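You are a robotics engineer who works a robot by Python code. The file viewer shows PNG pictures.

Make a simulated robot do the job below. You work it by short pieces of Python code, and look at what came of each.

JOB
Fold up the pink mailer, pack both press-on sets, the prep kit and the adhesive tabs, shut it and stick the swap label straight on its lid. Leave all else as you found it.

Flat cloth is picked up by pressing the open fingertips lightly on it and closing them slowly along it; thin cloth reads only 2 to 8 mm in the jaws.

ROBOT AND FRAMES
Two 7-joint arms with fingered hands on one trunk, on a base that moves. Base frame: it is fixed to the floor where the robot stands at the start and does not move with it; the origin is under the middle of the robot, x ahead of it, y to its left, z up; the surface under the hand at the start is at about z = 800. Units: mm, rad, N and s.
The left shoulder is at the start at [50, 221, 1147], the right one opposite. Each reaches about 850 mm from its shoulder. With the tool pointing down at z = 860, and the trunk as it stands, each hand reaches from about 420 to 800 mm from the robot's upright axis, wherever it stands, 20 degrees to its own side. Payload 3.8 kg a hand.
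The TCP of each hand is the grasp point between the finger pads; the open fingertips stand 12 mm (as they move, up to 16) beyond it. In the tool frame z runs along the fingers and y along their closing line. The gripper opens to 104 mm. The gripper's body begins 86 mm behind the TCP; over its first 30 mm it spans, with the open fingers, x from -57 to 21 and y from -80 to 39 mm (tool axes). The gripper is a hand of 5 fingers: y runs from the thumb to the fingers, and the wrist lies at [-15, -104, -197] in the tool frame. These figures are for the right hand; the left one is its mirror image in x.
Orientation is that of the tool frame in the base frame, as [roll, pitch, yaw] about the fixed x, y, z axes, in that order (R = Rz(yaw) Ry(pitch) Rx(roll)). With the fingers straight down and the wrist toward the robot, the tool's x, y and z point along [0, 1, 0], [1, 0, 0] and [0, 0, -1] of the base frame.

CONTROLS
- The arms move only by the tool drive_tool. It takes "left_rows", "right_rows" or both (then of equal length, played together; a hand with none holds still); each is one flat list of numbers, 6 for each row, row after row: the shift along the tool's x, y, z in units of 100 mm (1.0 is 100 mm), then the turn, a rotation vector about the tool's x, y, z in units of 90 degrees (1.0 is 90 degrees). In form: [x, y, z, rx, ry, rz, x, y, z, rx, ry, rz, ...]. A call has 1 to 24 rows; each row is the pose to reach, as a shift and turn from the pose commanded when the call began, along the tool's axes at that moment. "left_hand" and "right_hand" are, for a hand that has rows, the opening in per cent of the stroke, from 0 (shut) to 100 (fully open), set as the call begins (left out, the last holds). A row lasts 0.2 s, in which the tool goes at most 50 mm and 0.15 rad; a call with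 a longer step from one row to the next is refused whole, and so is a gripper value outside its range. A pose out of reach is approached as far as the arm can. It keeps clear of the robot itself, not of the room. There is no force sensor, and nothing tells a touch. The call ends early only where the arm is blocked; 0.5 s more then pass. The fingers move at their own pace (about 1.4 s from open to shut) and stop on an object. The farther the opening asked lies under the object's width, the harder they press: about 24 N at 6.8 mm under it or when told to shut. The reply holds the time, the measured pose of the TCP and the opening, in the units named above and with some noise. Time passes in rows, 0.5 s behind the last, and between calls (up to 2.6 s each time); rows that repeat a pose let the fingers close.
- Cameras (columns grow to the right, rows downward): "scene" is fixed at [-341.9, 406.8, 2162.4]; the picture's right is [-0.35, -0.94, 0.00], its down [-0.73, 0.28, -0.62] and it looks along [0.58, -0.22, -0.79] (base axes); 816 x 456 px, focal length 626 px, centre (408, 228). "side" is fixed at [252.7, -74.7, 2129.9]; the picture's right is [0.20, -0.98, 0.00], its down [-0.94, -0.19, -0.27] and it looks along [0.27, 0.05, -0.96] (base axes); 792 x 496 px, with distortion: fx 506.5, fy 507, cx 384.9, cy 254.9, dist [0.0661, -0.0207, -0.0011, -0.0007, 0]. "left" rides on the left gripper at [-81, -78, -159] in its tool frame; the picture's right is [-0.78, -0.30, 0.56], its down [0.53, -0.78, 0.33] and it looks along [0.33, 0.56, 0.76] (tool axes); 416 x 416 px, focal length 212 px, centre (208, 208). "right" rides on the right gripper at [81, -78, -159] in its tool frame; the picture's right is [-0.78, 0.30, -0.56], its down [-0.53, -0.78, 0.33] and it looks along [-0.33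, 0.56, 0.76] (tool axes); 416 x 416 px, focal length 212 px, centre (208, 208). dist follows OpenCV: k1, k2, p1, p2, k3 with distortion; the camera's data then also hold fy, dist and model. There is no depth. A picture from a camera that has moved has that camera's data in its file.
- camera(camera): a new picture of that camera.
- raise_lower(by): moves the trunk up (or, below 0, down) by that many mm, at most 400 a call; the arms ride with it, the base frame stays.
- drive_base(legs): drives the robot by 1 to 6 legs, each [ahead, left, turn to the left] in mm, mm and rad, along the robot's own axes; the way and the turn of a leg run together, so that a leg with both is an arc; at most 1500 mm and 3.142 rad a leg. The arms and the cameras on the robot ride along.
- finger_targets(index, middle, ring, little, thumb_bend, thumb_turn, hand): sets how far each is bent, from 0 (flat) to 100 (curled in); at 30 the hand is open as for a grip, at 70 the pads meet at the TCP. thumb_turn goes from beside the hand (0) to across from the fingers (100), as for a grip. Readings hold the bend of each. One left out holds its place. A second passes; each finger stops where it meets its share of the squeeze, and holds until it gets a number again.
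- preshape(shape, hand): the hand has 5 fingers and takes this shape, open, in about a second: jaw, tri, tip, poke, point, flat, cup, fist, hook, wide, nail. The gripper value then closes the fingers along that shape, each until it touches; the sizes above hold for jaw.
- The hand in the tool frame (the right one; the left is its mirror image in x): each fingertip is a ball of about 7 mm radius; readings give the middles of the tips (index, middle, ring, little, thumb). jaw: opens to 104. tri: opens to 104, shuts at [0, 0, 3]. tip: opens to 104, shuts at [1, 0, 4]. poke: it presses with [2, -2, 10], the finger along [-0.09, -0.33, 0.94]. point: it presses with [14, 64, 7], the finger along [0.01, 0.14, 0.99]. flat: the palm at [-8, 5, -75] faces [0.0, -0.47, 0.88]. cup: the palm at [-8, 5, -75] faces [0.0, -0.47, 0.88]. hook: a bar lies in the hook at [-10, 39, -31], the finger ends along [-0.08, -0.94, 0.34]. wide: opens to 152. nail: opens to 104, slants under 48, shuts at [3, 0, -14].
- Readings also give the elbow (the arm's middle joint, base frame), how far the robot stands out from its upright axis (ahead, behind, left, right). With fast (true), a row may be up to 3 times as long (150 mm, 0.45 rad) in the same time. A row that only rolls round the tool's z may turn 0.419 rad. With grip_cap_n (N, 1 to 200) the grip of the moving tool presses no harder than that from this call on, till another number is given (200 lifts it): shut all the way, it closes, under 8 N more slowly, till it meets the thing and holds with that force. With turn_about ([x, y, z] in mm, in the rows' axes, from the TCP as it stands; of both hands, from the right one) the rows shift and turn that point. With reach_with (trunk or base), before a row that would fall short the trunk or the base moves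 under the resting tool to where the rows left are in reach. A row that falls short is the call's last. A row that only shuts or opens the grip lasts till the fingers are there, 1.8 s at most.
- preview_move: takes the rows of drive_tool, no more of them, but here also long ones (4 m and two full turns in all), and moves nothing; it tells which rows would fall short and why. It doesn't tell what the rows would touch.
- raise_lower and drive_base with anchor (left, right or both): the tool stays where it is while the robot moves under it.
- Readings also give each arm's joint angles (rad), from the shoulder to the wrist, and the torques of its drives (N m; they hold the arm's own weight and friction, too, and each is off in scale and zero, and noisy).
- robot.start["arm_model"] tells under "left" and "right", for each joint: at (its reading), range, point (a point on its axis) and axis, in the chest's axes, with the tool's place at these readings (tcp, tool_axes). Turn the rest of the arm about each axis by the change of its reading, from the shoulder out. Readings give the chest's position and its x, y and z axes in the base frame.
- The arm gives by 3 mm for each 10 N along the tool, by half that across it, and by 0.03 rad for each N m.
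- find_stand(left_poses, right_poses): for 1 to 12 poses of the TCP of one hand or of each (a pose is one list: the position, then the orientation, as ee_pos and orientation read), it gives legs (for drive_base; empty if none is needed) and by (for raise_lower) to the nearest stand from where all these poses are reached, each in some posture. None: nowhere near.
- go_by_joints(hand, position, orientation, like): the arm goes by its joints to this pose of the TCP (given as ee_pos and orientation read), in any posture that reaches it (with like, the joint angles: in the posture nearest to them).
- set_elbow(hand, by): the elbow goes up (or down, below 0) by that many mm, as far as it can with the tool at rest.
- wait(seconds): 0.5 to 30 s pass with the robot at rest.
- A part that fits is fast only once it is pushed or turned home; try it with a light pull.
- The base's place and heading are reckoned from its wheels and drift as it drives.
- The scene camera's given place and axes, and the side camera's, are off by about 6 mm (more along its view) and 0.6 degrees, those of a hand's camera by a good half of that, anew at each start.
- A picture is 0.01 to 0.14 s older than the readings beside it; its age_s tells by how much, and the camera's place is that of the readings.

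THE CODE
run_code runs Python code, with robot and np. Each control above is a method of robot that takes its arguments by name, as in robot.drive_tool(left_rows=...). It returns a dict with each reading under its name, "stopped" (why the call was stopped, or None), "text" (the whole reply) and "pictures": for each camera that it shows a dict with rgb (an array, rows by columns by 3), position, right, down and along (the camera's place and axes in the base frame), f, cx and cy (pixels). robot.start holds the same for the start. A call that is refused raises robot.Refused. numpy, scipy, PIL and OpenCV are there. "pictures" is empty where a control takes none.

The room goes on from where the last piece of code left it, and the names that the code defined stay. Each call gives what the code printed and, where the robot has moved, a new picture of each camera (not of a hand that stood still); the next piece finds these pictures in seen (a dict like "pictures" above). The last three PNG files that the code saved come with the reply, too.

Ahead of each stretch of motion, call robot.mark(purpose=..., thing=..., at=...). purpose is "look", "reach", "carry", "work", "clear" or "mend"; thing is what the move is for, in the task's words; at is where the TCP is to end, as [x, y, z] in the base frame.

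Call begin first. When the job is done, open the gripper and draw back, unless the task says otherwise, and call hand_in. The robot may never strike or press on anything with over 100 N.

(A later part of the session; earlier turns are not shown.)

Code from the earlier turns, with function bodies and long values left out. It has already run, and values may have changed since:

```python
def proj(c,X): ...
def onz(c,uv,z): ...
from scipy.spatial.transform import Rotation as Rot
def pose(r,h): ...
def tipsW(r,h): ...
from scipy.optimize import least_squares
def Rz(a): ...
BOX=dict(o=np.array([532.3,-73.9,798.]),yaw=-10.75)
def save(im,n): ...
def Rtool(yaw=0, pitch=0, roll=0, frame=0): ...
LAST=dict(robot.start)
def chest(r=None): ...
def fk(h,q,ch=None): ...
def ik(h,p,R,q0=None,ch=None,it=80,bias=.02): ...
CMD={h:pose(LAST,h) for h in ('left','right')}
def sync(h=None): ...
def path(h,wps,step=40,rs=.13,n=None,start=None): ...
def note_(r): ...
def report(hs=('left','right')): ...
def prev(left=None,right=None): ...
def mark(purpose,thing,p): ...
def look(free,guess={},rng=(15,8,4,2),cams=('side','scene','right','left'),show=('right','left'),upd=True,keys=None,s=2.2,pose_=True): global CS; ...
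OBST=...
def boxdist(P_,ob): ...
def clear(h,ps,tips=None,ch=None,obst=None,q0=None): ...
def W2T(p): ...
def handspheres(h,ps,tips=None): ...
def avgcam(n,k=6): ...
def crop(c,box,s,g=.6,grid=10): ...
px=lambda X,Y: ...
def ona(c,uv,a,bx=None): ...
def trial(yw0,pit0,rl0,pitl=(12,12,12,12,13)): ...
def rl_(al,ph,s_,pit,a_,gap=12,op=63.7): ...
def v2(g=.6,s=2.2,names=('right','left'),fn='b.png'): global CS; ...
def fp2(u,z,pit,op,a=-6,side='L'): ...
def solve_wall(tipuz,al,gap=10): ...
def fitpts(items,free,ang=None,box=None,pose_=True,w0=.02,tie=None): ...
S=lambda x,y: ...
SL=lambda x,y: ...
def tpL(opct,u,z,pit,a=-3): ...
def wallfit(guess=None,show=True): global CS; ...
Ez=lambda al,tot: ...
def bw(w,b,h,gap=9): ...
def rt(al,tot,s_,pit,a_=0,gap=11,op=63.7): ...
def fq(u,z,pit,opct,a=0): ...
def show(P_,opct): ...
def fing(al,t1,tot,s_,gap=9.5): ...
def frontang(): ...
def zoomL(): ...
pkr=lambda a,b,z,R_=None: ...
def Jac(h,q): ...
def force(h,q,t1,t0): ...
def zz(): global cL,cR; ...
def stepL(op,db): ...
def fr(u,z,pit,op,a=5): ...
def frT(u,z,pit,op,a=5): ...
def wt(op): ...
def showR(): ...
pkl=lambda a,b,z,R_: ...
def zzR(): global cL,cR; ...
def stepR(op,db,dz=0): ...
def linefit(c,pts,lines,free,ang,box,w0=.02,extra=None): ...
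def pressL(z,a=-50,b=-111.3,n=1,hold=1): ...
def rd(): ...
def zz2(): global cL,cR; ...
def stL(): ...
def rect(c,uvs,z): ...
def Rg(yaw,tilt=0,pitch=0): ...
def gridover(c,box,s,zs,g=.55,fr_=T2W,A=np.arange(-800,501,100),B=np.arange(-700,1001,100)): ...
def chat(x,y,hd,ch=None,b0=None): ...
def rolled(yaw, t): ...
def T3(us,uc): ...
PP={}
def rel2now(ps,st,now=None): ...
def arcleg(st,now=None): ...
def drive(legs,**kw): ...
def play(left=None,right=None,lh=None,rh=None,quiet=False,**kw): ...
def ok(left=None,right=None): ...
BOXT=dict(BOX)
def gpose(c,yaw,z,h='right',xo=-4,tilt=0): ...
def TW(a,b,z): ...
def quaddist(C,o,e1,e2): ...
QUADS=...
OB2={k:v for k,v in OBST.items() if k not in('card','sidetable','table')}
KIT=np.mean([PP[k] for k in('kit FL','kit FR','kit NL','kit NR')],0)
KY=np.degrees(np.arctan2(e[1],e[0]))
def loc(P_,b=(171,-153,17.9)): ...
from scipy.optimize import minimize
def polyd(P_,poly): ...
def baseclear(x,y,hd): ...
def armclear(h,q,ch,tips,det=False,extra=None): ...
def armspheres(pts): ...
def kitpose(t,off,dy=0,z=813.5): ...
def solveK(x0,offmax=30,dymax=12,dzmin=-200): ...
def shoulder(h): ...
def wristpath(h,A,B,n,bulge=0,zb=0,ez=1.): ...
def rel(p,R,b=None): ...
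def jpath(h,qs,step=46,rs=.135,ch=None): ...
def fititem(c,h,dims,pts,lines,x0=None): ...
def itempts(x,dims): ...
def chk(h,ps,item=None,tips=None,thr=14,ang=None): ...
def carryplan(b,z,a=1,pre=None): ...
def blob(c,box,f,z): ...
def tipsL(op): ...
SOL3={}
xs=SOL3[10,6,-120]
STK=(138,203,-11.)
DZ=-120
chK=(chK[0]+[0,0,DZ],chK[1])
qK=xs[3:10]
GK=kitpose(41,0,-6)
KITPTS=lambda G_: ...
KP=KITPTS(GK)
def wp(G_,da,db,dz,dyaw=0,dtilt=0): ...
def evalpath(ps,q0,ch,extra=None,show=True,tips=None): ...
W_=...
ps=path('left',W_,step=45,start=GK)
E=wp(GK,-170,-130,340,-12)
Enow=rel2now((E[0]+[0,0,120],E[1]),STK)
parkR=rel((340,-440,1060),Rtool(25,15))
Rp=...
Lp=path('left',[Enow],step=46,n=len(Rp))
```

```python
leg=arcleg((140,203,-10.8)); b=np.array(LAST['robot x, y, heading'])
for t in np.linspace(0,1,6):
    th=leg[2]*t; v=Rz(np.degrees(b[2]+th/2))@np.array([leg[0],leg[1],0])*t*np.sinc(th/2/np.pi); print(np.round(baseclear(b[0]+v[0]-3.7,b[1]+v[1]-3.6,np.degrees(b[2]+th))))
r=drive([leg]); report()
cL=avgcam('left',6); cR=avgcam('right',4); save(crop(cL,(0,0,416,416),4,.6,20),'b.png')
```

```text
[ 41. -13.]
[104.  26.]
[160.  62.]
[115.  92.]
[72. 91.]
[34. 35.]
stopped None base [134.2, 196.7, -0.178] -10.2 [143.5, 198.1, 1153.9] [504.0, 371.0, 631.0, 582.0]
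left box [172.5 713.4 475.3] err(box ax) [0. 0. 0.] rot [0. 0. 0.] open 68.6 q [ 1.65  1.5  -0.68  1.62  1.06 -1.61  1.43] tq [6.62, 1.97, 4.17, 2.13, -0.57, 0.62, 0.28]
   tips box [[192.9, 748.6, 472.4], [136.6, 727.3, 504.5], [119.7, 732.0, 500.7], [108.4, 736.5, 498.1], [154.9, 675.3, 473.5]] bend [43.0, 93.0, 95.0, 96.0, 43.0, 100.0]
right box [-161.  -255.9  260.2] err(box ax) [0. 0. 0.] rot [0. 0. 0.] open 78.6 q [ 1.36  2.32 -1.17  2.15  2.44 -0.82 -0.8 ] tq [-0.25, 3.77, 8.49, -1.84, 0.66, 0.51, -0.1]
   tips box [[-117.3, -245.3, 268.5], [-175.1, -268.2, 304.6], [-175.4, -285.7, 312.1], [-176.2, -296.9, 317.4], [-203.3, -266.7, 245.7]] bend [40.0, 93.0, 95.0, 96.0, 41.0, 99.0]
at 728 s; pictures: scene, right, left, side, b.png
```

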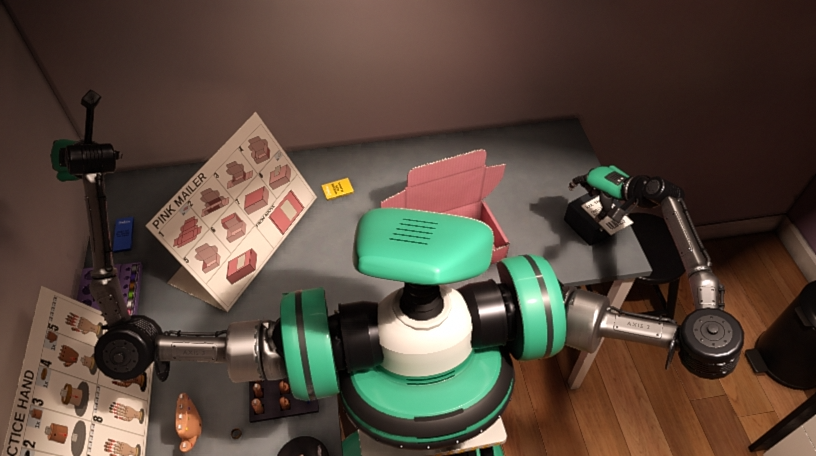

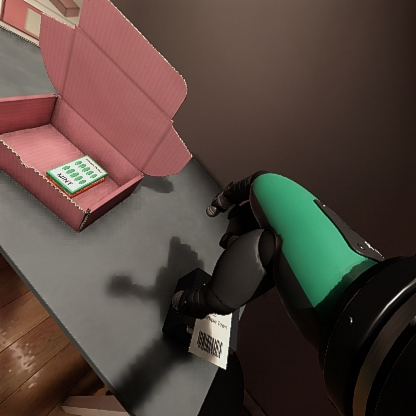

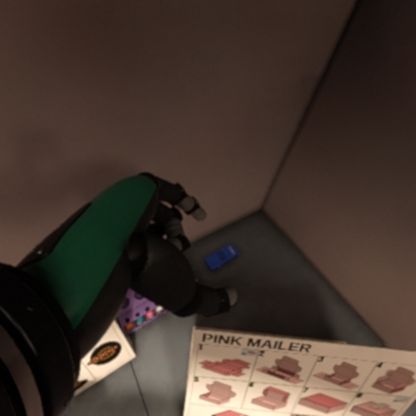

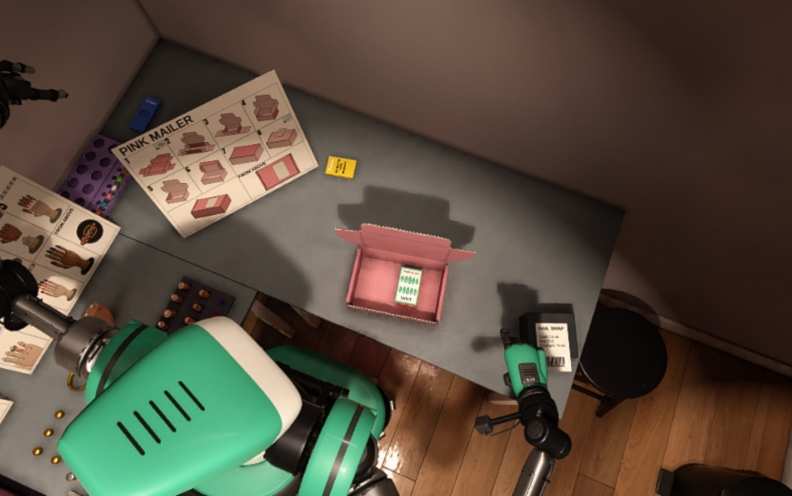

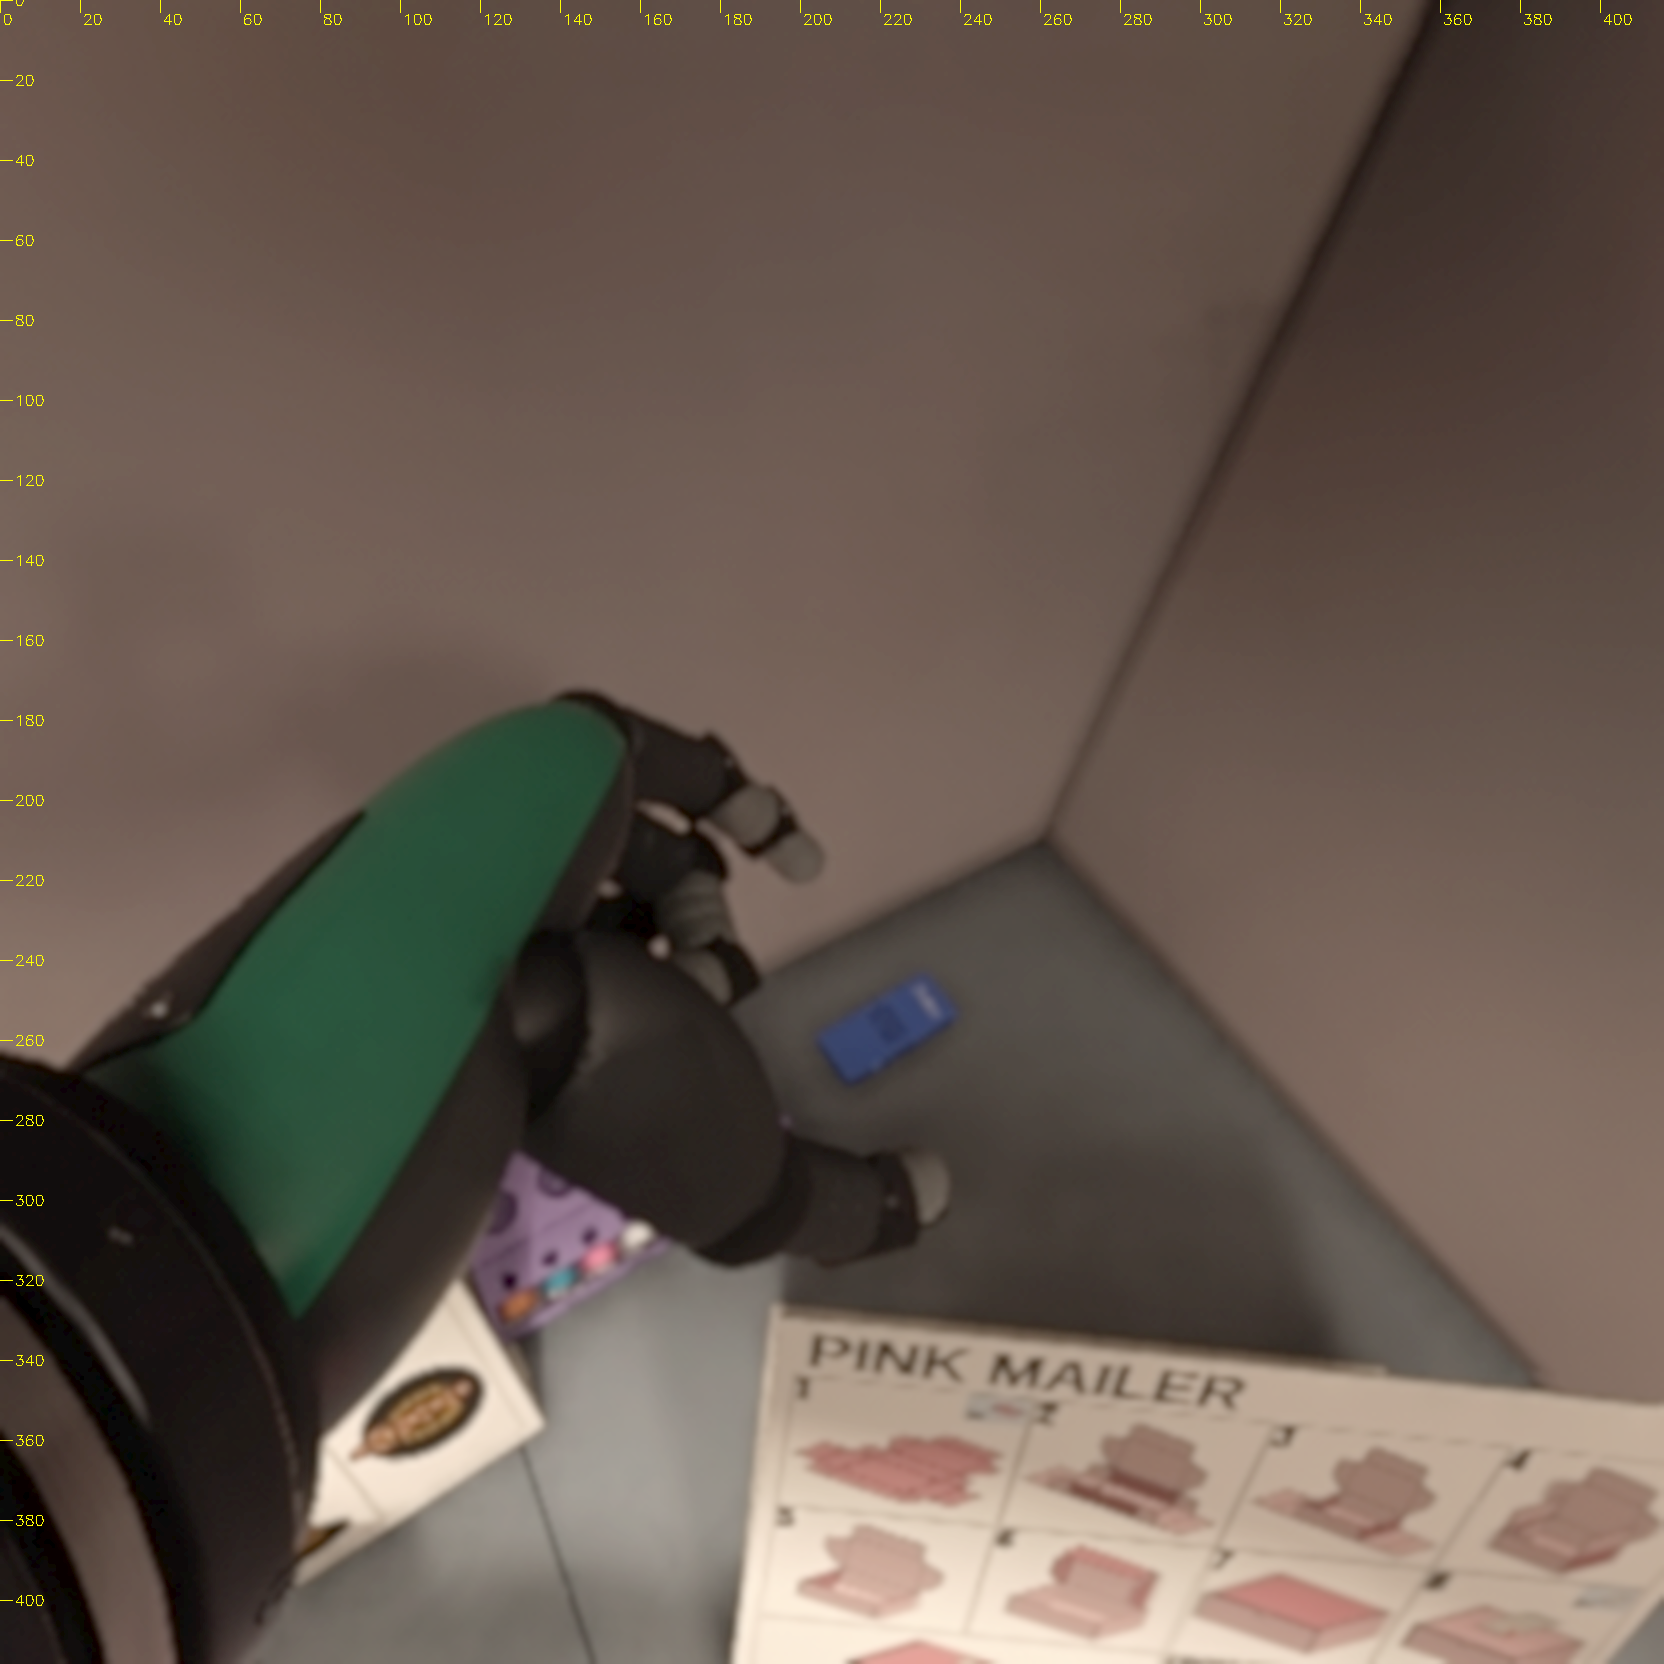

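```python
BOX.update(o=np.array([544,-43,798.]),yaw=.5)
nb,na=look(['front','back','lid'],rng=(10,6,3,2),cams=('right',),upd=False,show=('right',))
LM=[(cL,PP['ridgeL'],(193,326)),(cL,PP['kit FL'],(231.3,243.3)),(cL,PP['kit FR'],(239,253)),(cL,PP['kit NR'],(212.5,269.5)),(cL,PP['kit NL'],(204.3,260)),(cL,PP['pcard foot'],(136,355.5))]
def fitodo(LM,pairs=()):
    c0=np.array([540,300,0.])
    f=lambda x,P_:Rz(x[2])@(P_-c0)+c0+[x[0],x[1],0]
    def rs(x): return np.concatenate([proj(c,f(x,P_)[None])[0]-uv for c,P_,uv in LM]+[(f(x,a)-b)[:2]*.5 for a,b in pairs])
    s=least_squares(rs,np.zeros(3)); print(s.x.round(2),s.fun.round(1)); return lambda P_:f(s.x,np.asarray(P_,float)),s.x
T2R,xo=fitodo(LM,[(BOXT['o'],nb['o'])])
for k in('kit FL','ridgeL'): print(k,T2R(PP[k])-PP[k])
print(T2R(BOXT['o']),nb)
```

```text
fit [535.4 -48.7 798. ] -0.35 {'front': np.float64(92.3), 'back': np.float64(81.8), 'lid': np.float64(12.1)} n [157] med 0.3
[ 0.02  0.09 -0.81] [ 0.9  1.6  0.2 -1.   0.6  0.3 -0.6  0.7  0.3 -1.5 -0.8 -0.1  0.4  1.6]
kit FL [ 6.87928778e+00 -6.00522863e+00 -1.13686838e-13]
ridgeL [ 5.05064594e+00 -1.86670942e+00 -2.27373675e-13]
[536.24074139 -45.48801227 798.        ] {'o': array([535.38652797, -48.74362977, 798.        ]), 'yaw': np.float64(-0.3525481128483758)}
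at 728 s; pictures: a.png
```

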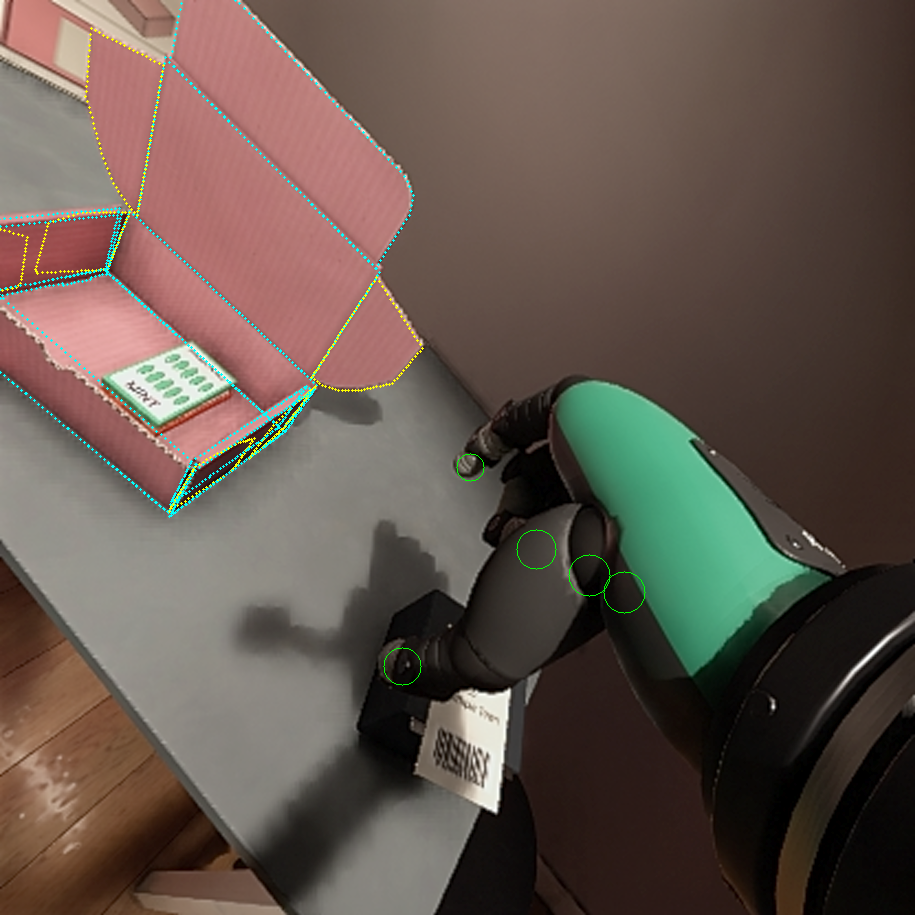

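```python
QUADS_T=dict(QUADS); OB2_T=dict(OB2); KIT_T=KIT.copy(); KY_T=KY; OBST_T=dict(OBST)
def applyodo(T2R,dy):
    global KIT,KY
    for k,(o,e1,e2) in QUADS_T.items(): QUADS[k]=(T2R(o),Rz(dy)@e1,Rz(dy)@e2)
    for k,(c,y,h) in OB2_T.items(): OB2[k]=(T2R(c),y+dy,h)
    for k,(c,y,h) in OBST_T.items(): OBST[k]=(T2R(c),y+dy,h)
    KIT=T2R(KIT_T); KY=KY_T+dy
applyodo(T2R,xo[2]); BOX.update(o=np.array([536,-47,798.]),yaw=-.5)
r=note_(robot.raise_lower(by=-130)); sync(); print(r['stopped'],LAST['chest position'],LAST['chest axes'],LAST['stands out']); report()
GK=kitpose(41,0,-6); KP=KITPTS(GK)
W_=[wp(GK,-110,-10,280),wp(GK,-65,10,190),wp(GK,-30,5,90),wp(GK,0,0,25),GK]
ps=path('left',W_,step=45); q,m=evalpath(ps,LAST['left_joint angles'],chest()); t=prev(ps,None)
```

```text
None [196.8, 188.4, 1010.5] [[0.9291, -0.1704, -0.3281], [0.1804, 0.9836, 0.0], [0.3228, -0.0592, 0.9446]] [501.0, 372.0, 632.0, 578.0]
left box [162.1 726.  346.7] err(box ax) [0. 0. 0.] rot [0. 0. 0.] open 68.6 q [ 1.37  1.67 -0.18  1.69  1.22 -1.62  1.43] tq [4.41, 8.23, 3.37, 2.12, -0.48, 0.8, 0.39]
   tips box [[181.5, 761.8, 343.8], [125.8, 738.9, 376.0], [108.8, 743.2, 372.1], [97.4, 747.4, 369.5], [145.5, 687.4, 344.9]] bend [43.0, 93.0, 95.0, 96.0, 43.0, 100.0]
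right box [-146.7 -251.3  132.5] err(box ax) [0. 0. 0.] rot [0. 0. 0.] open 78.6 q [ 1.82  2.44 -1.22  2.22  2.37 -1.03 -0.74] tq [-2.81, 0.13, 7.83, -1.34, 0.54, 0.74, -0.13]
   tips box [[-103.3, -239.7, 140.9], [-160.7, -263.6, 176.9], [-160.6, -281.1, 184.5], [-161.2, -292.3, 189.9], [-188.7, -263.1, 117.9]] bend [40.0, 93.0, 95.0, 96.0, 41.0, 99.0]
[ 51. 803. 333.] 0 [ 1.32  1.54 -0.1   1.6   1.05 -1.64  1.37] el [-318.  709.  217.] {}
[ 72. 835. 318.] 0 [ 1.41  1.39 -0.12  1.48  0.85 -1.66  1.3 ] el [-280.  704.  198.] {}
[ 94. 867. 304.] 0 [ 1.51  1.31 -0.21  1.35  0.73 -1.6   1.26] el [-257.  698.  194.] {}
[114. 890. 281.] 0 [ 1.51  1.26 -0.24  1.26  0.67 -1.52  1.25] el [-246.  694.  190.] {'wallL': (43, 8)}
[132. 898. 245.] 0 [ 1.39  1.27 -0.22  1.24  0.7  -1.42  1.29] el [-249.  694.  179.] {'wallL': (35, 8)}
[151. 906. 209.] 0 [ 1.31  1.25 -0.23  1.2   0.7  -1.33  1.31] el [-247.  693.  169.] {'wallL': (26, 8), 'palm': (49, 46)}
[165. 905. 170.] 0 [ 1.2   1.25 -0.22  1.21  0.71 -1.24  1.37] el [-251.  693.  158.] {'card': (37, 66), 'wallL': (27, 8), 'palm': (38, 46)}
[178. 903. 131.] 0 [ 1.11  1.23 -0.22  1.2   0.7  -1.16  1.42] el [-251.  690.  146.] {'card': (26, 66), 'wallL': (29, 8), 'palm': (30, 46)}
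[193. 901.  93.] 0 [ 1.07  1.19 -0.24  1.16  0.66 -1.08  1.46] el [-245.  685.  133.] {'card': (36, 60), 'wallL': (31, 8), 'palm': (26, 46)}
[210. 898.  55.] 0 [ 1.08  1.12 -0.28  1.1   0.61 -1.01  1.47] el [-232.  677.  120.] {'card': (37, 57), 'wallL': (34, 8), 'palm': (32, 46), 'tray': (41, 45)}
[217. 897.  16.] 0 [ 1.03  1.08 -0.29  1.05  0.58 -0.93  1.51] el [-229.  671.  107.] {'card': (41, 56), 'wallL': (35, 8), 'display': (53, 65), 'palm': (31, 46), 'tray': (16, 9)}
every row is in reach
at 730 s; pictures: scene, right, left, side
```

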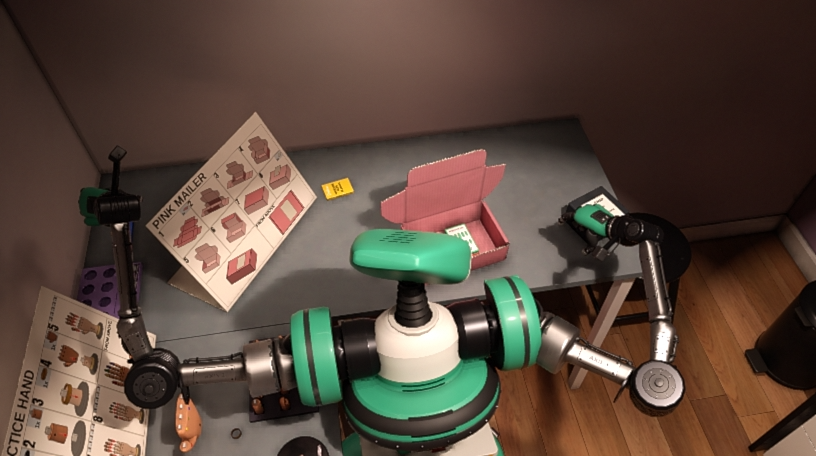

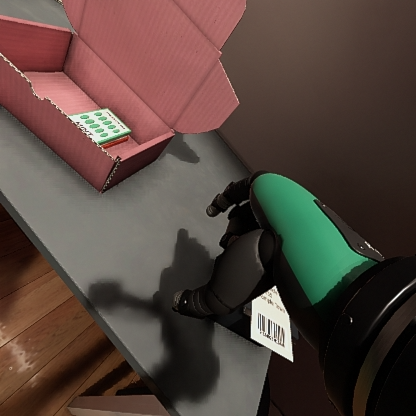

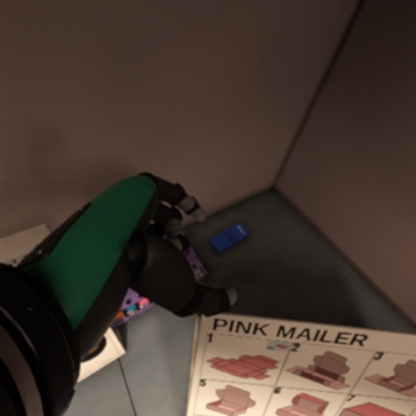

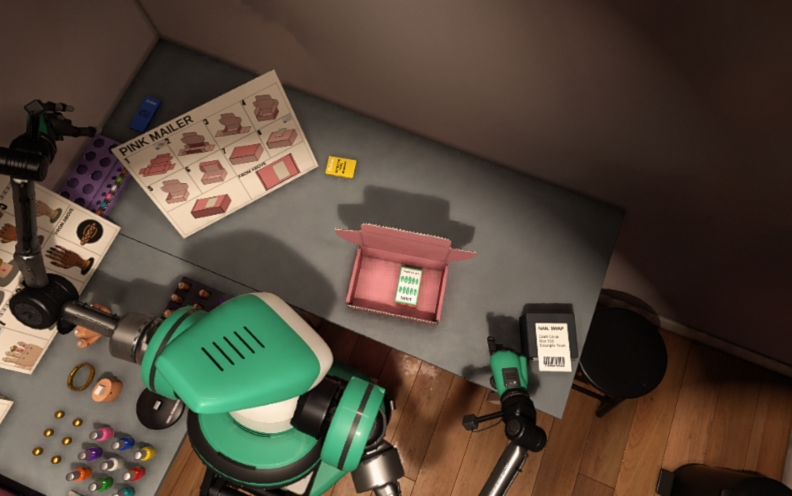

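```python
chN=chest()
def solveA(tilt,dy,q0):
    P_,R_=kitpose(tilt,0,dy)
    def eq(x): p,R=fk('left',x[:7],chN)[:2]; return np.r_[(p-P_)/100,Rot.from_matrix(R@R_.T).as_rotvec()]
    def cons(x):
        p,R,pts,_=fk('left',x[:7],chN); C1,r1=handspheres('left',(p,R),tipsL(70)); C2,r2=armspheres(pts); C=np.vstack([C1,C2,pts[5:7]]); r=np.r_[r1,r2,45,45]
        return np.concatenate([quaddist(C,*QUADS[k])-r for k in('card','pcard')]+[boxdist(C2,OB2[k])-r2-15 for k in('palm','display')])/100-x[7]
    s=minimize(lambda x:-x[7],np.r_[q0,0],method='SLSQP',constraints=[dict(type='eq',fun=eq),dict(type='ineq',fun=cons)],options=dict(maxiter=100)); q=s.x[:7]
    print(tilt,dy,q.round(2),'el',W2T(fk('left',q,chN)[2][3]).round(0),armclear('left',q,chN,tipsL(70),True)); return q
for tl in (15,25,33,41):
    for dy in (0,-6): qq=solveA(tl,dy,[1.3,1.1,-.8,1,.8,-.9,1.5])
```

```text
15 0 [ 1.89  0.8  -1.48  0.31  0.97 -1.11  1.31] el [-119.  608.  199.] {'card': (-18, 54), 'wallL': (39, 18), 'tray': (46, 45)}
15 -6 [ 1.96  0.9  -1.73  0.45  1.19 -1.05  1.27] el [-138.  628.  206.] {'card': (-18, 54), 'wallL': (36, 8), 'tray': (46, 45)}
25 0 [ 1.68  1.06 -1.16  0.78  0.78 -1.1   1.54] el [-179.  659.  173.] {'card': (-3, 54), 'wallL': (39, 18), 'tray': (35, 8)}
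25 -6 [ 1.63  1.09 -1.08  0.79  0.81 -1.05  1.41] el [-187.  664.  169.] {'card': (9, 55), 'wallL': (35, 8), 'tray': (37, 37)}
33 0 [ 1.5   1.16 -1.01  0.95  0.73 -1.02  1.68] el [-209.  675.  159.] {'card': (17, 55), 'wallL': (39, 18), 'tray': (24, 37)}
33 -6 [ 1.37  1.15 -0.78  0.94  0.73 -0.98  1.5 ] el [-213.  675.  147.] {'card': (28, 55), 'wallL': (35, 8), 'palm': (60, 46), 'tray': (26, 37)}
41 0 [ 1.34  1.23 -0.9   1.07  0.69 -0.9   1.84] el [-233.  685.  151.] {'card': (31, 56), 'wallL': (39, 18), 'palm': (46, 46), 'tray': (15, 37)}
41 -6 [ 1.58  1.29 -1.26  1.05  0.89 -0.76  1.76] el [-240.  690.  174.] {'card': (42, 57), 'wallL': (35, 8), 'palm': (57, 46), 'tray': (16, 9)}
at 730 s; pictures: none, as the robot has not moved
```

```python
GK=kitpose(38,0,-4); KP=KITPTS(GK)
r=note_(robot.set_elbow(hand='left',by=60)); print(W2T(np.array(LAST['left_elbow'])))
W_=[wp(GK,-115,-10,280),wp(GK,-72,8,190),wp(GK,-38,6,90)]
ps=path('left',W_,step=42); q,m=evalpath(ps,LAST['left_joint angles'],chest()); assert m>20; ok(ps,None)
play(left=ps); print(W2T(np.array(LAST['left_elbow'])),LAST['chest position'],armclear('left',LAST['left_joint angles'],chest(),tipsL(70),True))
cL=avgcam('left',8); save(crop(cL,(150,170,330,350),8,.5,10),'b.png')
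```

```text
[-401.07931691  688.06432224  291.8       ]
[ 49. 802. 333.] 0 [ 1.02  1.95 -0.14  1.6   1.44 -1.33  1.49] el [-384.  689.  297.] {}
[ 68. 833. 319.] 0 [ 0.83  1.94 -0.05  1.49  1.4  -1.28  1.5 ] el [-364.  690.  302.] {}
[ 88. 864. 306.] 0 [ 0.61  1.96  0.06  1.36  1.4  -1.22  1.51] el [-342.  687.  312.] {}
[107. 889. 286.] 0 [ 0.42  1.98  0.13  1.25  1.42 -1.14  1.52] el [-321.  683.  319.] {'wallL': (47, 8)}
[123. 895. 251.] 0 [ 0.35  1.96  0.13  1.25  1.4  -1.06  1.56] el [-312.  686.  310.] {'wallL': (40, 8)}
[140. 902. 216.] 0 [ 0.23  1.95  0.14  1.22  1.39 -0.98  1.6 ] el [-300.  688.  304.] {'wallL': (33, 8)}
[154. 904. 180.] 0 [ 0.14  1.94  0.15  1.22  1.37 -0.9   1.66] el [-290.  689.  297.] {'card': (42, 66), 'wallL': (31, 8)}
[167. 903. 143.] 0 [ 0.02  1.94  0.16  1.22  1.35 -0.82  1.73] el [-279.  688.  291.] {'card': (24, 66), 'wallL': (31, 8)}
[179. 903. 106.] 0 [-0.12  1.95  0.18  1.2   1.35 -0.73  1.81] el [-264.  686.  286.] {'card': (22, 61), 'wallL': (32, 8)}
every row is in reach
["left joints allow a turn about the tool's z of: [0.698, -0.873]"]
left box [338.5 824.2 103.5] err(box ax) [ 5.  -5.2 -2. ] rot [-0.1 -0.  -0.2] open 68.6 q [-0.18  1.97  0.22  1.18  1.35 -0.72  1.82] tq [10.61, 13.8, 4.84, -2.3, -0.72, 0.21, 0.22]
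   tips box [[349.6, 863.3, 100.4], [301.9, 828.6, 134.8], [284.2, 829.1, 131.8], [272.1, 830.8, 129.9], [330.6, 782.9, 101.8]] bend [43.0, 93.0, 95.0, 96.0, 43.0, 100.0]
[-262.41382081  682.53167446  284.8       ] [199.3, 188.3, 1010.6] {'card': (20, 61), 'wallL': (34, 8)}
at 734 s; pictures: scene, left, side, b.png
```

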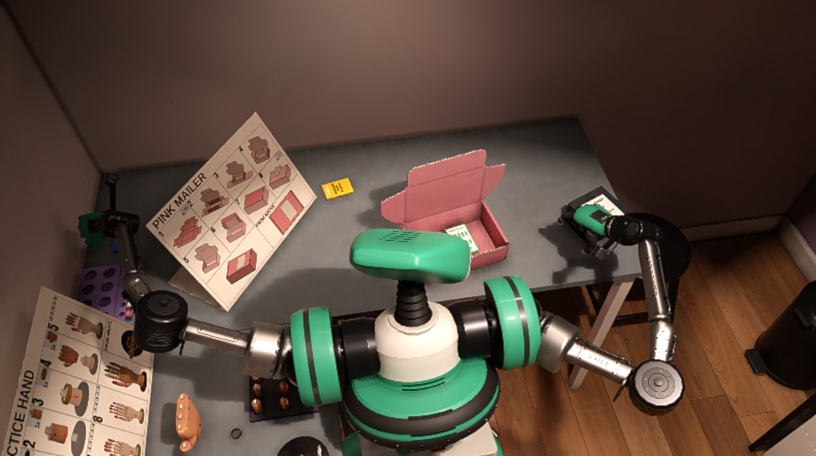

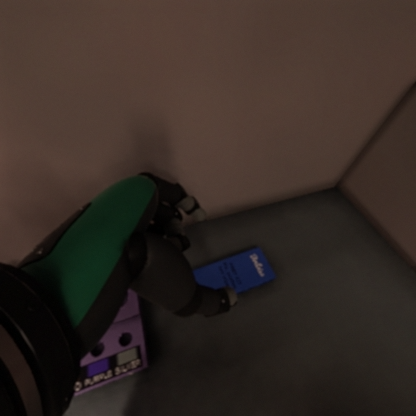

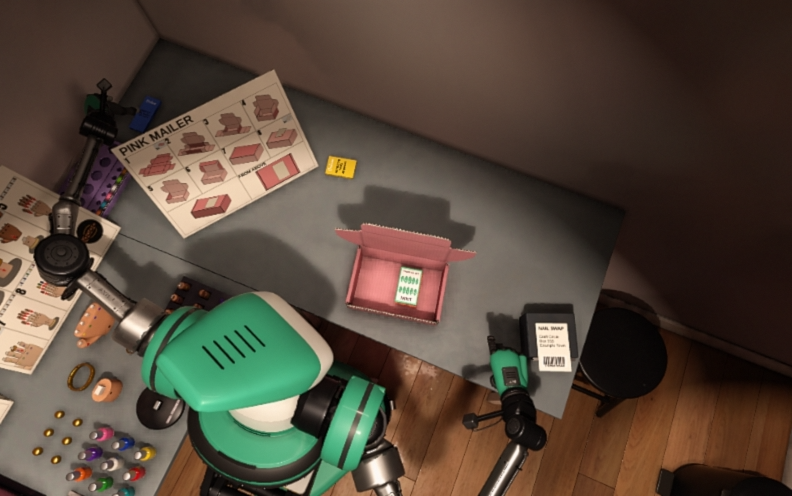

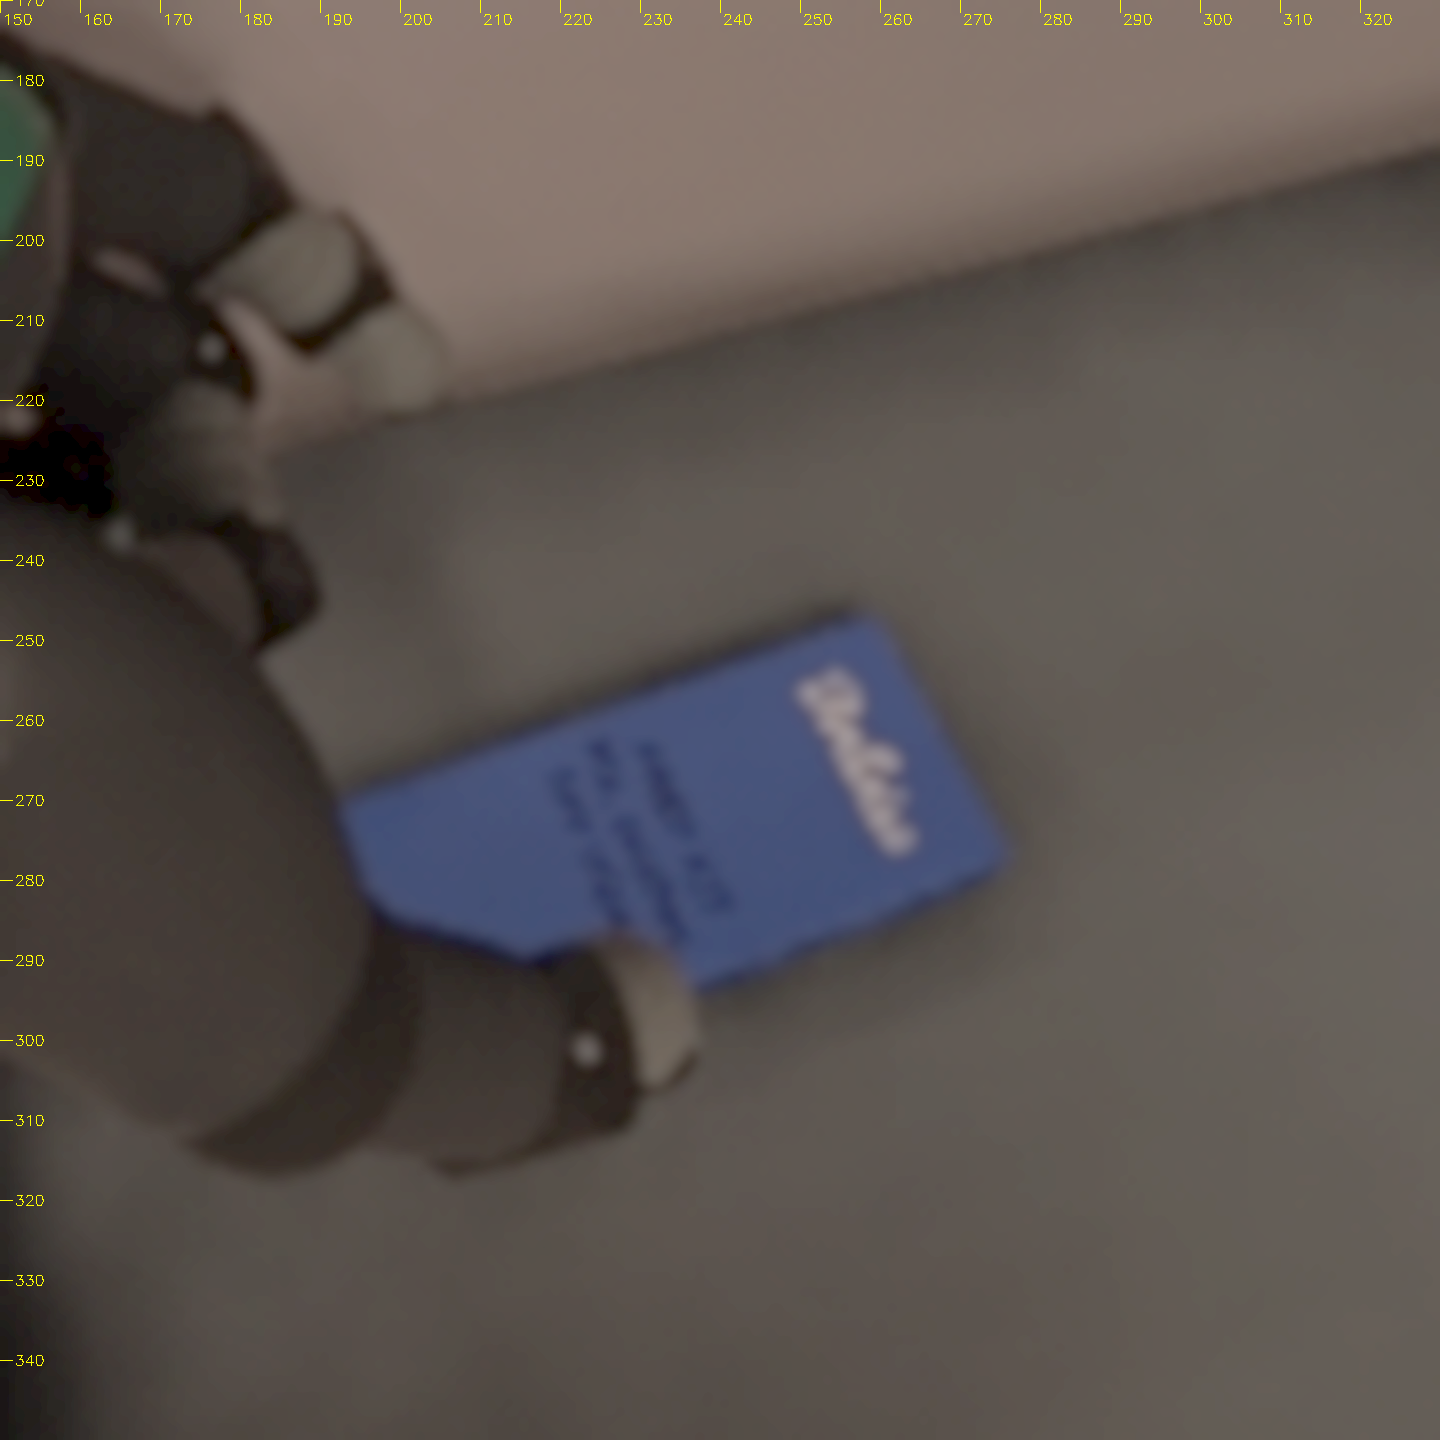

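```python
for z in (807,810):
    Q=np.array([np.ravel(onz(cL,np.array(u,float),z)) for u in [(258.3,246),(276.5,278),(193,270),(238,293.5)]]); e=(Q[0]-Q[2])/np.linalg.norm(Q[0]-Q[2]); c_=(Q[0]+Q[1])/2-e*55.5
    print(z,c_.round(1),np.degrees(np.arctan2(e[1],e[0])).round(1),np.degrees(np.arctan2(*(Q[1]-Q[3])[1::-1])).round(1),np.linalg.norm(Q[0]-Q[1]).round(1),KIT.round(1),KY)
ps=path('left',[wp(GK,-8,2,30),GK],step=30); q,m=evalpath(ps,LAST['left_joint angles'],chest())
def swivel(h,q,ch,dz):
    p,R,pts,_=fk(h,q,ch); z0=pts[3][2]+dz
    s=least_squares(lambda x:(lambda o:np.r_[(o[0]-p),100*Rot.from_matrix(o[1]@R.T).as_rotvec(),(o[2][3][2]-z0)*.3])(fk(h,x,ch)),q); return s.x
q2=swivel('left',np.array(LAST['left_joint angles']),chest(),-50); print(); q,m=evalpath([CMD['left']]+ps,q2,chest())
```

```text
807 [910.7 765.2 807. ] -8.9 -9.6 47.8 [912.9 766.5 810. ] -9.305812647210047
810 [909.2 764.7 810. ] -8.9 -9.6 47.3 [912.9 766.5 810. ] -9.305812647210047
[190. 901.  84.] 0 [-0.26  1.98  0.23  1.16  1.35 -0.67  1.86] el [-249.  683.  286.] {'card': (21, 60), 'wallL': (33, 8)}
[201. 900.  62.] 0 [-0.38  2.02  0.26  1.12  1.37 -0.61  1.91] el [-233.  677.  282.] {'card': (19, 59), 'wallL': (34, 8), 'tray': (40, 45)}
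[211. 898.  39.] 0 [-0.49  2.06  0.28  1.07  1.39 -0.56  1.95] el [-217.  672.  276.] {'card': (16, 57), 'wallL': (36, 8), 'tray': (32, 8)}
[217. 897.  16.] 0 [-0.59  2.09  0.3   1.04  1.39 -0.51  2.01] el [-204.  668.  268.] {'card': (14, 56), 'wallL': (37, 8), 'tray': (19, 37)}

[179. 903. 106.] 0 [-0.51  1.76  0.84  1.2   1.1  -0.91  1.72] el [-270.  700.  236.] {'card': (26, 66), 'wallL': (32, 8)}
[190. 901.  84.] 0 [-0.58  1.81  0.82  1.16  1.11 -0.84  1.77] el [-259.  697.  238.] {'card': (27, 60), 'wallL': (33, 8)}
[201. 900.  62.] 0 [-0.65  1.85  0.8   1.12  1.13 -0.78  1.82] el [-246.  692.  238.] {'card': (27, 59), 'wallL': (34, 8), 'tray': (40, 45)}
[211. 898.  39.] 0 [-0.72  1.9   0.78  1.07  1.15 -0.71  1.87] el [-232.  687.  237.] {'card': (25, 58), 'wallL': (36, 8), 'tray': (32, 8)}
[217. 897.  16.] 0 [-0.8   1.94  0.77  1.04  1.16 -0.66  1.92] el [-221.  683.  233.] {'card': (24, 57), 'wallL': (37, 8), 'tray': (19, 37)}
at 734 s; pictures: none, as the robot has not moved
```

```python
KIT=np.array([910.5,765.2,810]); KY=-9.2; GK=kitpose(38,0,-4)
r=note_(robot.set_elbow(hand='left',by=-60)); print(W2T(np.array(LAST['left_elbow']))); report(['left'])
ps=path('left',[wp(GK,-8,2,22)],step=26); q,m=evalpath(ps,LAST['left_joint angles'],chest()); assert m>20; ok(ps,None)
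play(left=ps); print(W2T(np.array(LAST['left_elbow'])),armclear('left',LAST['left_joint angles'],chest(),tipsL(70),True))
def kitrel(): return ((tipsW(LAST,'left')[[0,4]]-np.r_[KIT[:2],798])@Rz(KY)).round(1).tolist()
print(kitrel(),(pose(LAST,'left')[0]-CMD['left'][0]).round(1))
cL=avgcam('left',8); save(crop(cL,(150,150,330,330),8,.5,10),'b.png')
```

```text
[-266.20409779  696.06215119  235.2       ]
left box [337.7 825.6 101.8] err(box ax) [ 4.2 -3.8 -3.7] rot [-0.   0.1 -0. ] open 68.6 q [-0.56  1.78  0.9   1.18  1.1  -0.91  1.72] tq [10.81, 10.1, 5.39, 0.35, -0.66, 0.68, 0.25]
   tips box [[348.6, 864.7, 98.7], [301.2, 829.8, 133.2], [283.5, 830.3, 130.3], [271.3, 831.9, 128.4], [329.9, 784.3, 100.0]] bend [43.0, 93.0, 95.0, 96.0, 43.0, 100.0]
[188. 901.  83.] 0 [-0.6   1.79  0.88  1.17  1.09 -0.87  1.76] el [-262.  698.  230.] {'card': (28, 60), 'wallL': (34, 8), 'tray': (54, 45)}
[198. 899.  60.] 0 [-0.66  1.83  0.86  1.14  1.1  -0.8   1.82] el [-251.  695.  230.] {'card': (28, 59), 'wallL': (35, 8), 'tray': (37, 45)}
[207. 897.  38.] 0 [-0.73  1.87  0.84  1.1   1.12 -0.74  1.87] el [-238.  690.  229.] {'card': (28, 58), 'wallL': (37, 8), 'tray': (29, 8)}
every row is in reach
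["left joints allow a turn about the tool's z of: [0.698, -0.698]"]
left box [362.7 815.4  36.5] err(box ax) [ 2.8 -3.4 -1. ] rot [-0.1  0.1 -0.3] open 68.6 q [-0.73  1.88  0.82  1.09  1.13 -0.73  1.87] tq [11.01, 8.37, 4.28, -0.81, -0.65, 0.31, 0.28]
   tips box [[373.8, 854.5, 33.4], [326.2, 819.8, 67.8], [308.4, 820.3, 64.9], [296.3, 821.9, 63.0], [354.8, 774.1, 34.7]] bend [43.0, 93.0, 95.0, 96.0, 43.0, 100.0]
[-235.93237156  691.02006921  231.9       ] {'card': (27, 58), 'wallL': (37, 8), 'tray': (28, 8)}
[[0.4, 39.6, 33.4], [-6.2, -42.8, 34.7]] [ 2.8 -3.5 -1. ]
at 737 s; pictures: scene, left, side, b.png
```

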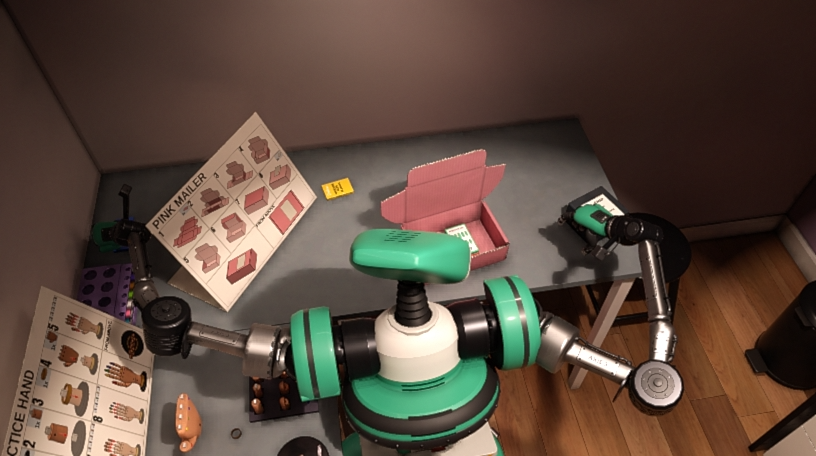

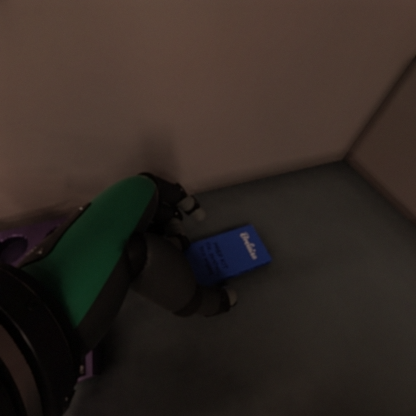

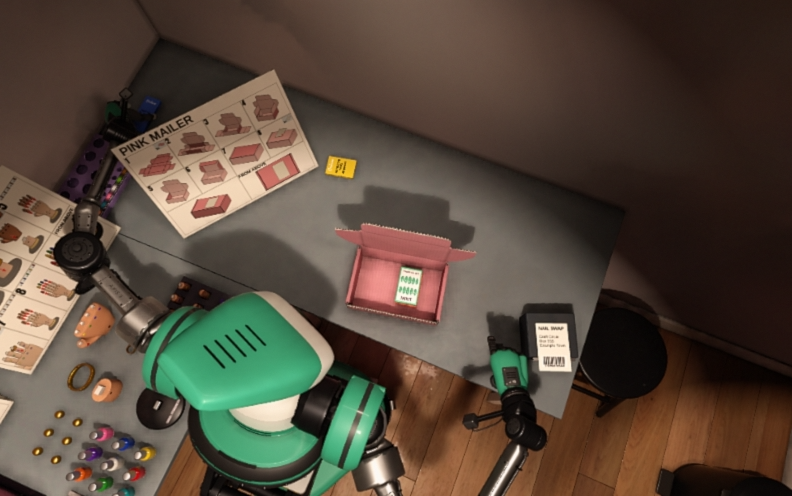

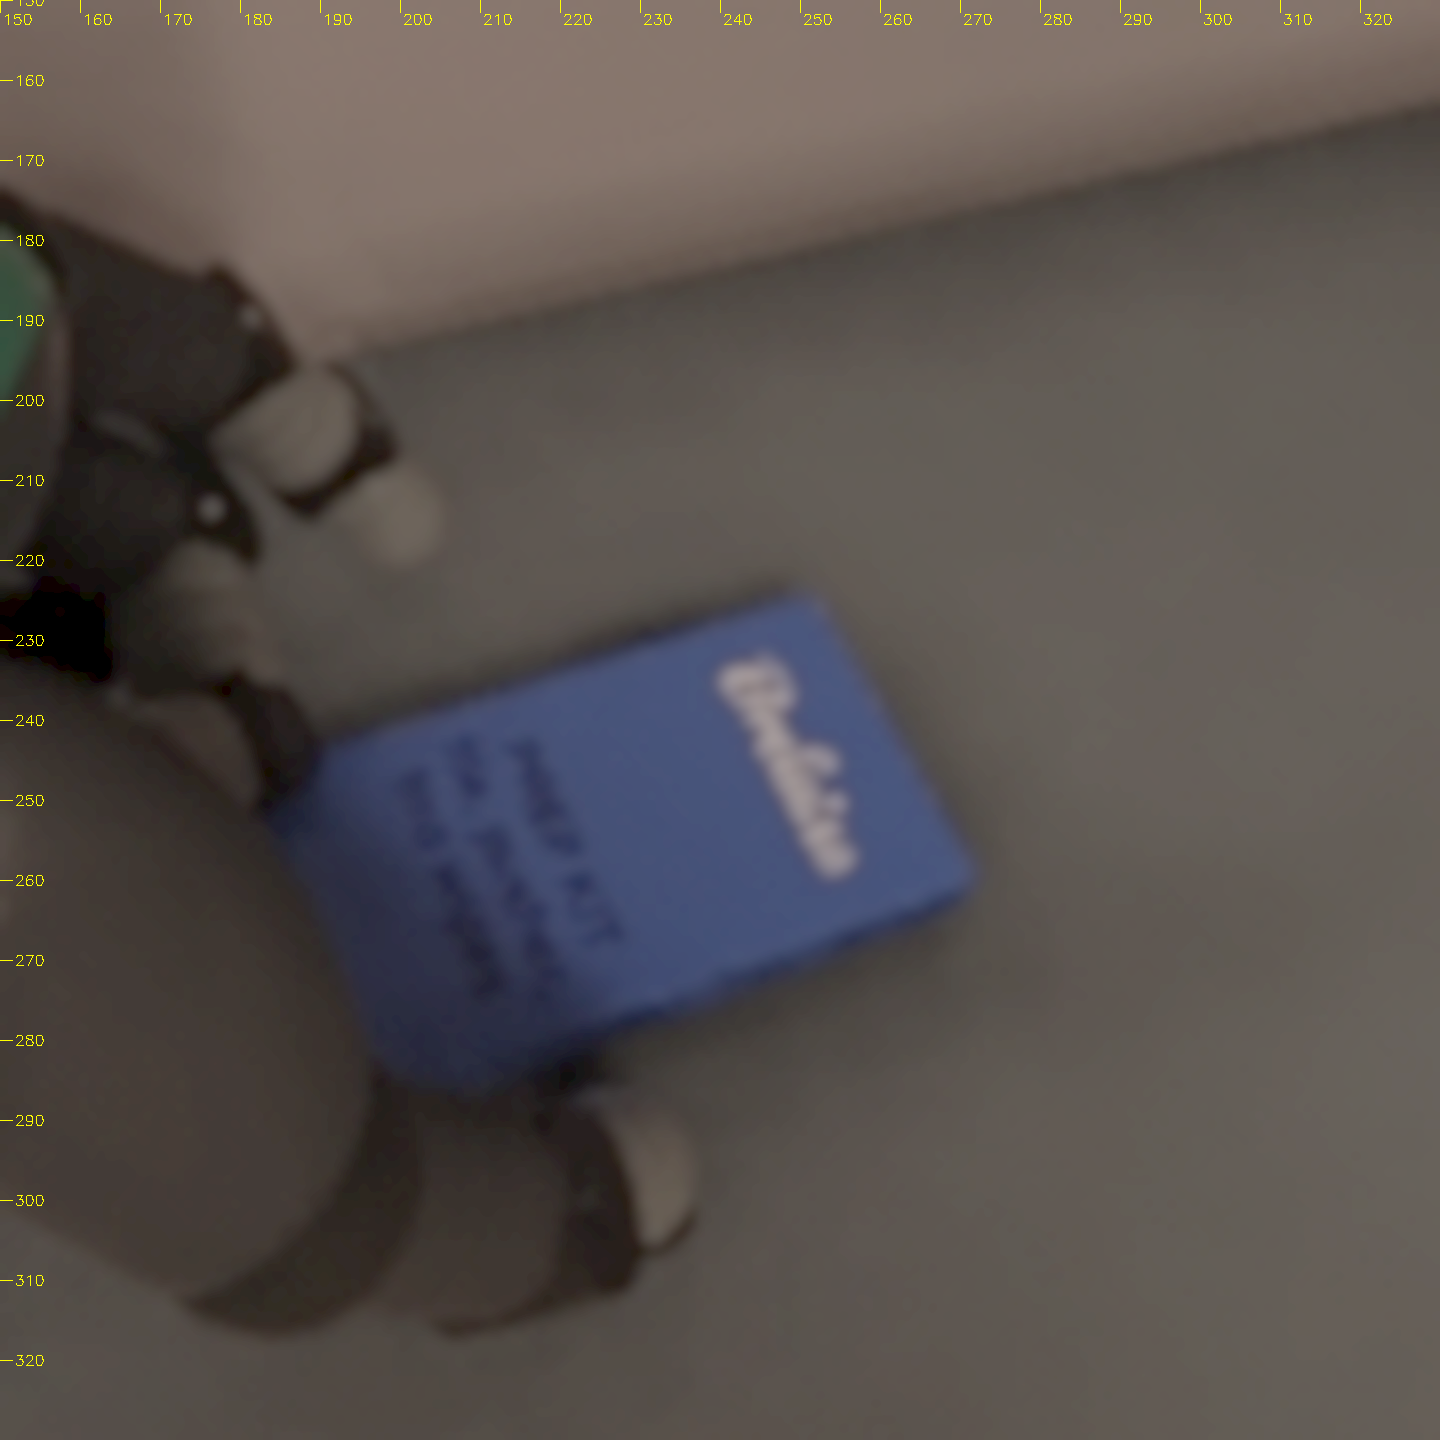

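```python
Q=np.array([np.ravel(onz(cL,np.array(u,float),809)) for u in [(251,223.5),(272.5,260),(192,242.5),(226,277.5)]]); e=(Q[0]-Q[2])/np.linalg.norm(Q[0]-Q[2]); c_=(Q[0]+Q[1])/2-e*55.5; print(c_.round(1),np.degrees(np.arctan2(e[1],e[0])).round(1),np.linalg.norm(Q[0]-Q[1]).round(1))
KIT=(KIT+c_)/2
k=np.array(kitrel()).mean(0); l0=CMD['left']
Rn=Rot.from_rotvec(np.radians(.9)*(Rz(KY)@[1,0,0])).as_matrix()@l0[1]
GK2=(l0[0]+Rz(KY)@np.array([-k[0],-k[1],9.7-k[2]]),Rn)
ps=[(GK2[0]+[0,0,12],Rn),(GK2[0]+[0,0,4],Rn),GK2,GK2]; ok(ps,None); tq0=LAST['left_joint torques']
play(left=ps); print(kitrel())
cL=avgcam('left',6); save(crop(cL,(150,150,330,330),8,.5,10),'b.png')
```

```text
[910.2 765.4 809. ] -9.5 45.9
every row is in reach
["left joints allow a turn about the tool's z of: [1.396, -0.698]"]
left box [364.  817.8  12.5] err(box ax) [ 1.2 -2.2 -0.6] rot [-0.4 -0.3 -0.5] open 67.9 q [-0.79  1.9   0.8   1.07  1.11 -0.66  1.94] tq [9.01, 6.69, 2.7, 0.21, -0.35, -0.04, 0.09]
   tips box [[375.2, 856.9, 9.9], [327.2, 822.0, 43.5], [309.4, 822.5, 40.5], [297.3, 824.3, 38.5], [358.5, 775.9, 10.9]] bend [43.0, 93.0, 95.0, 96.0, 44.0, 100.0]
[[1.6, 42.1, 9.9], [-2.6, -40.6, 10.9]]
at 738 s; pictures: scene, left, side, b.png
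```

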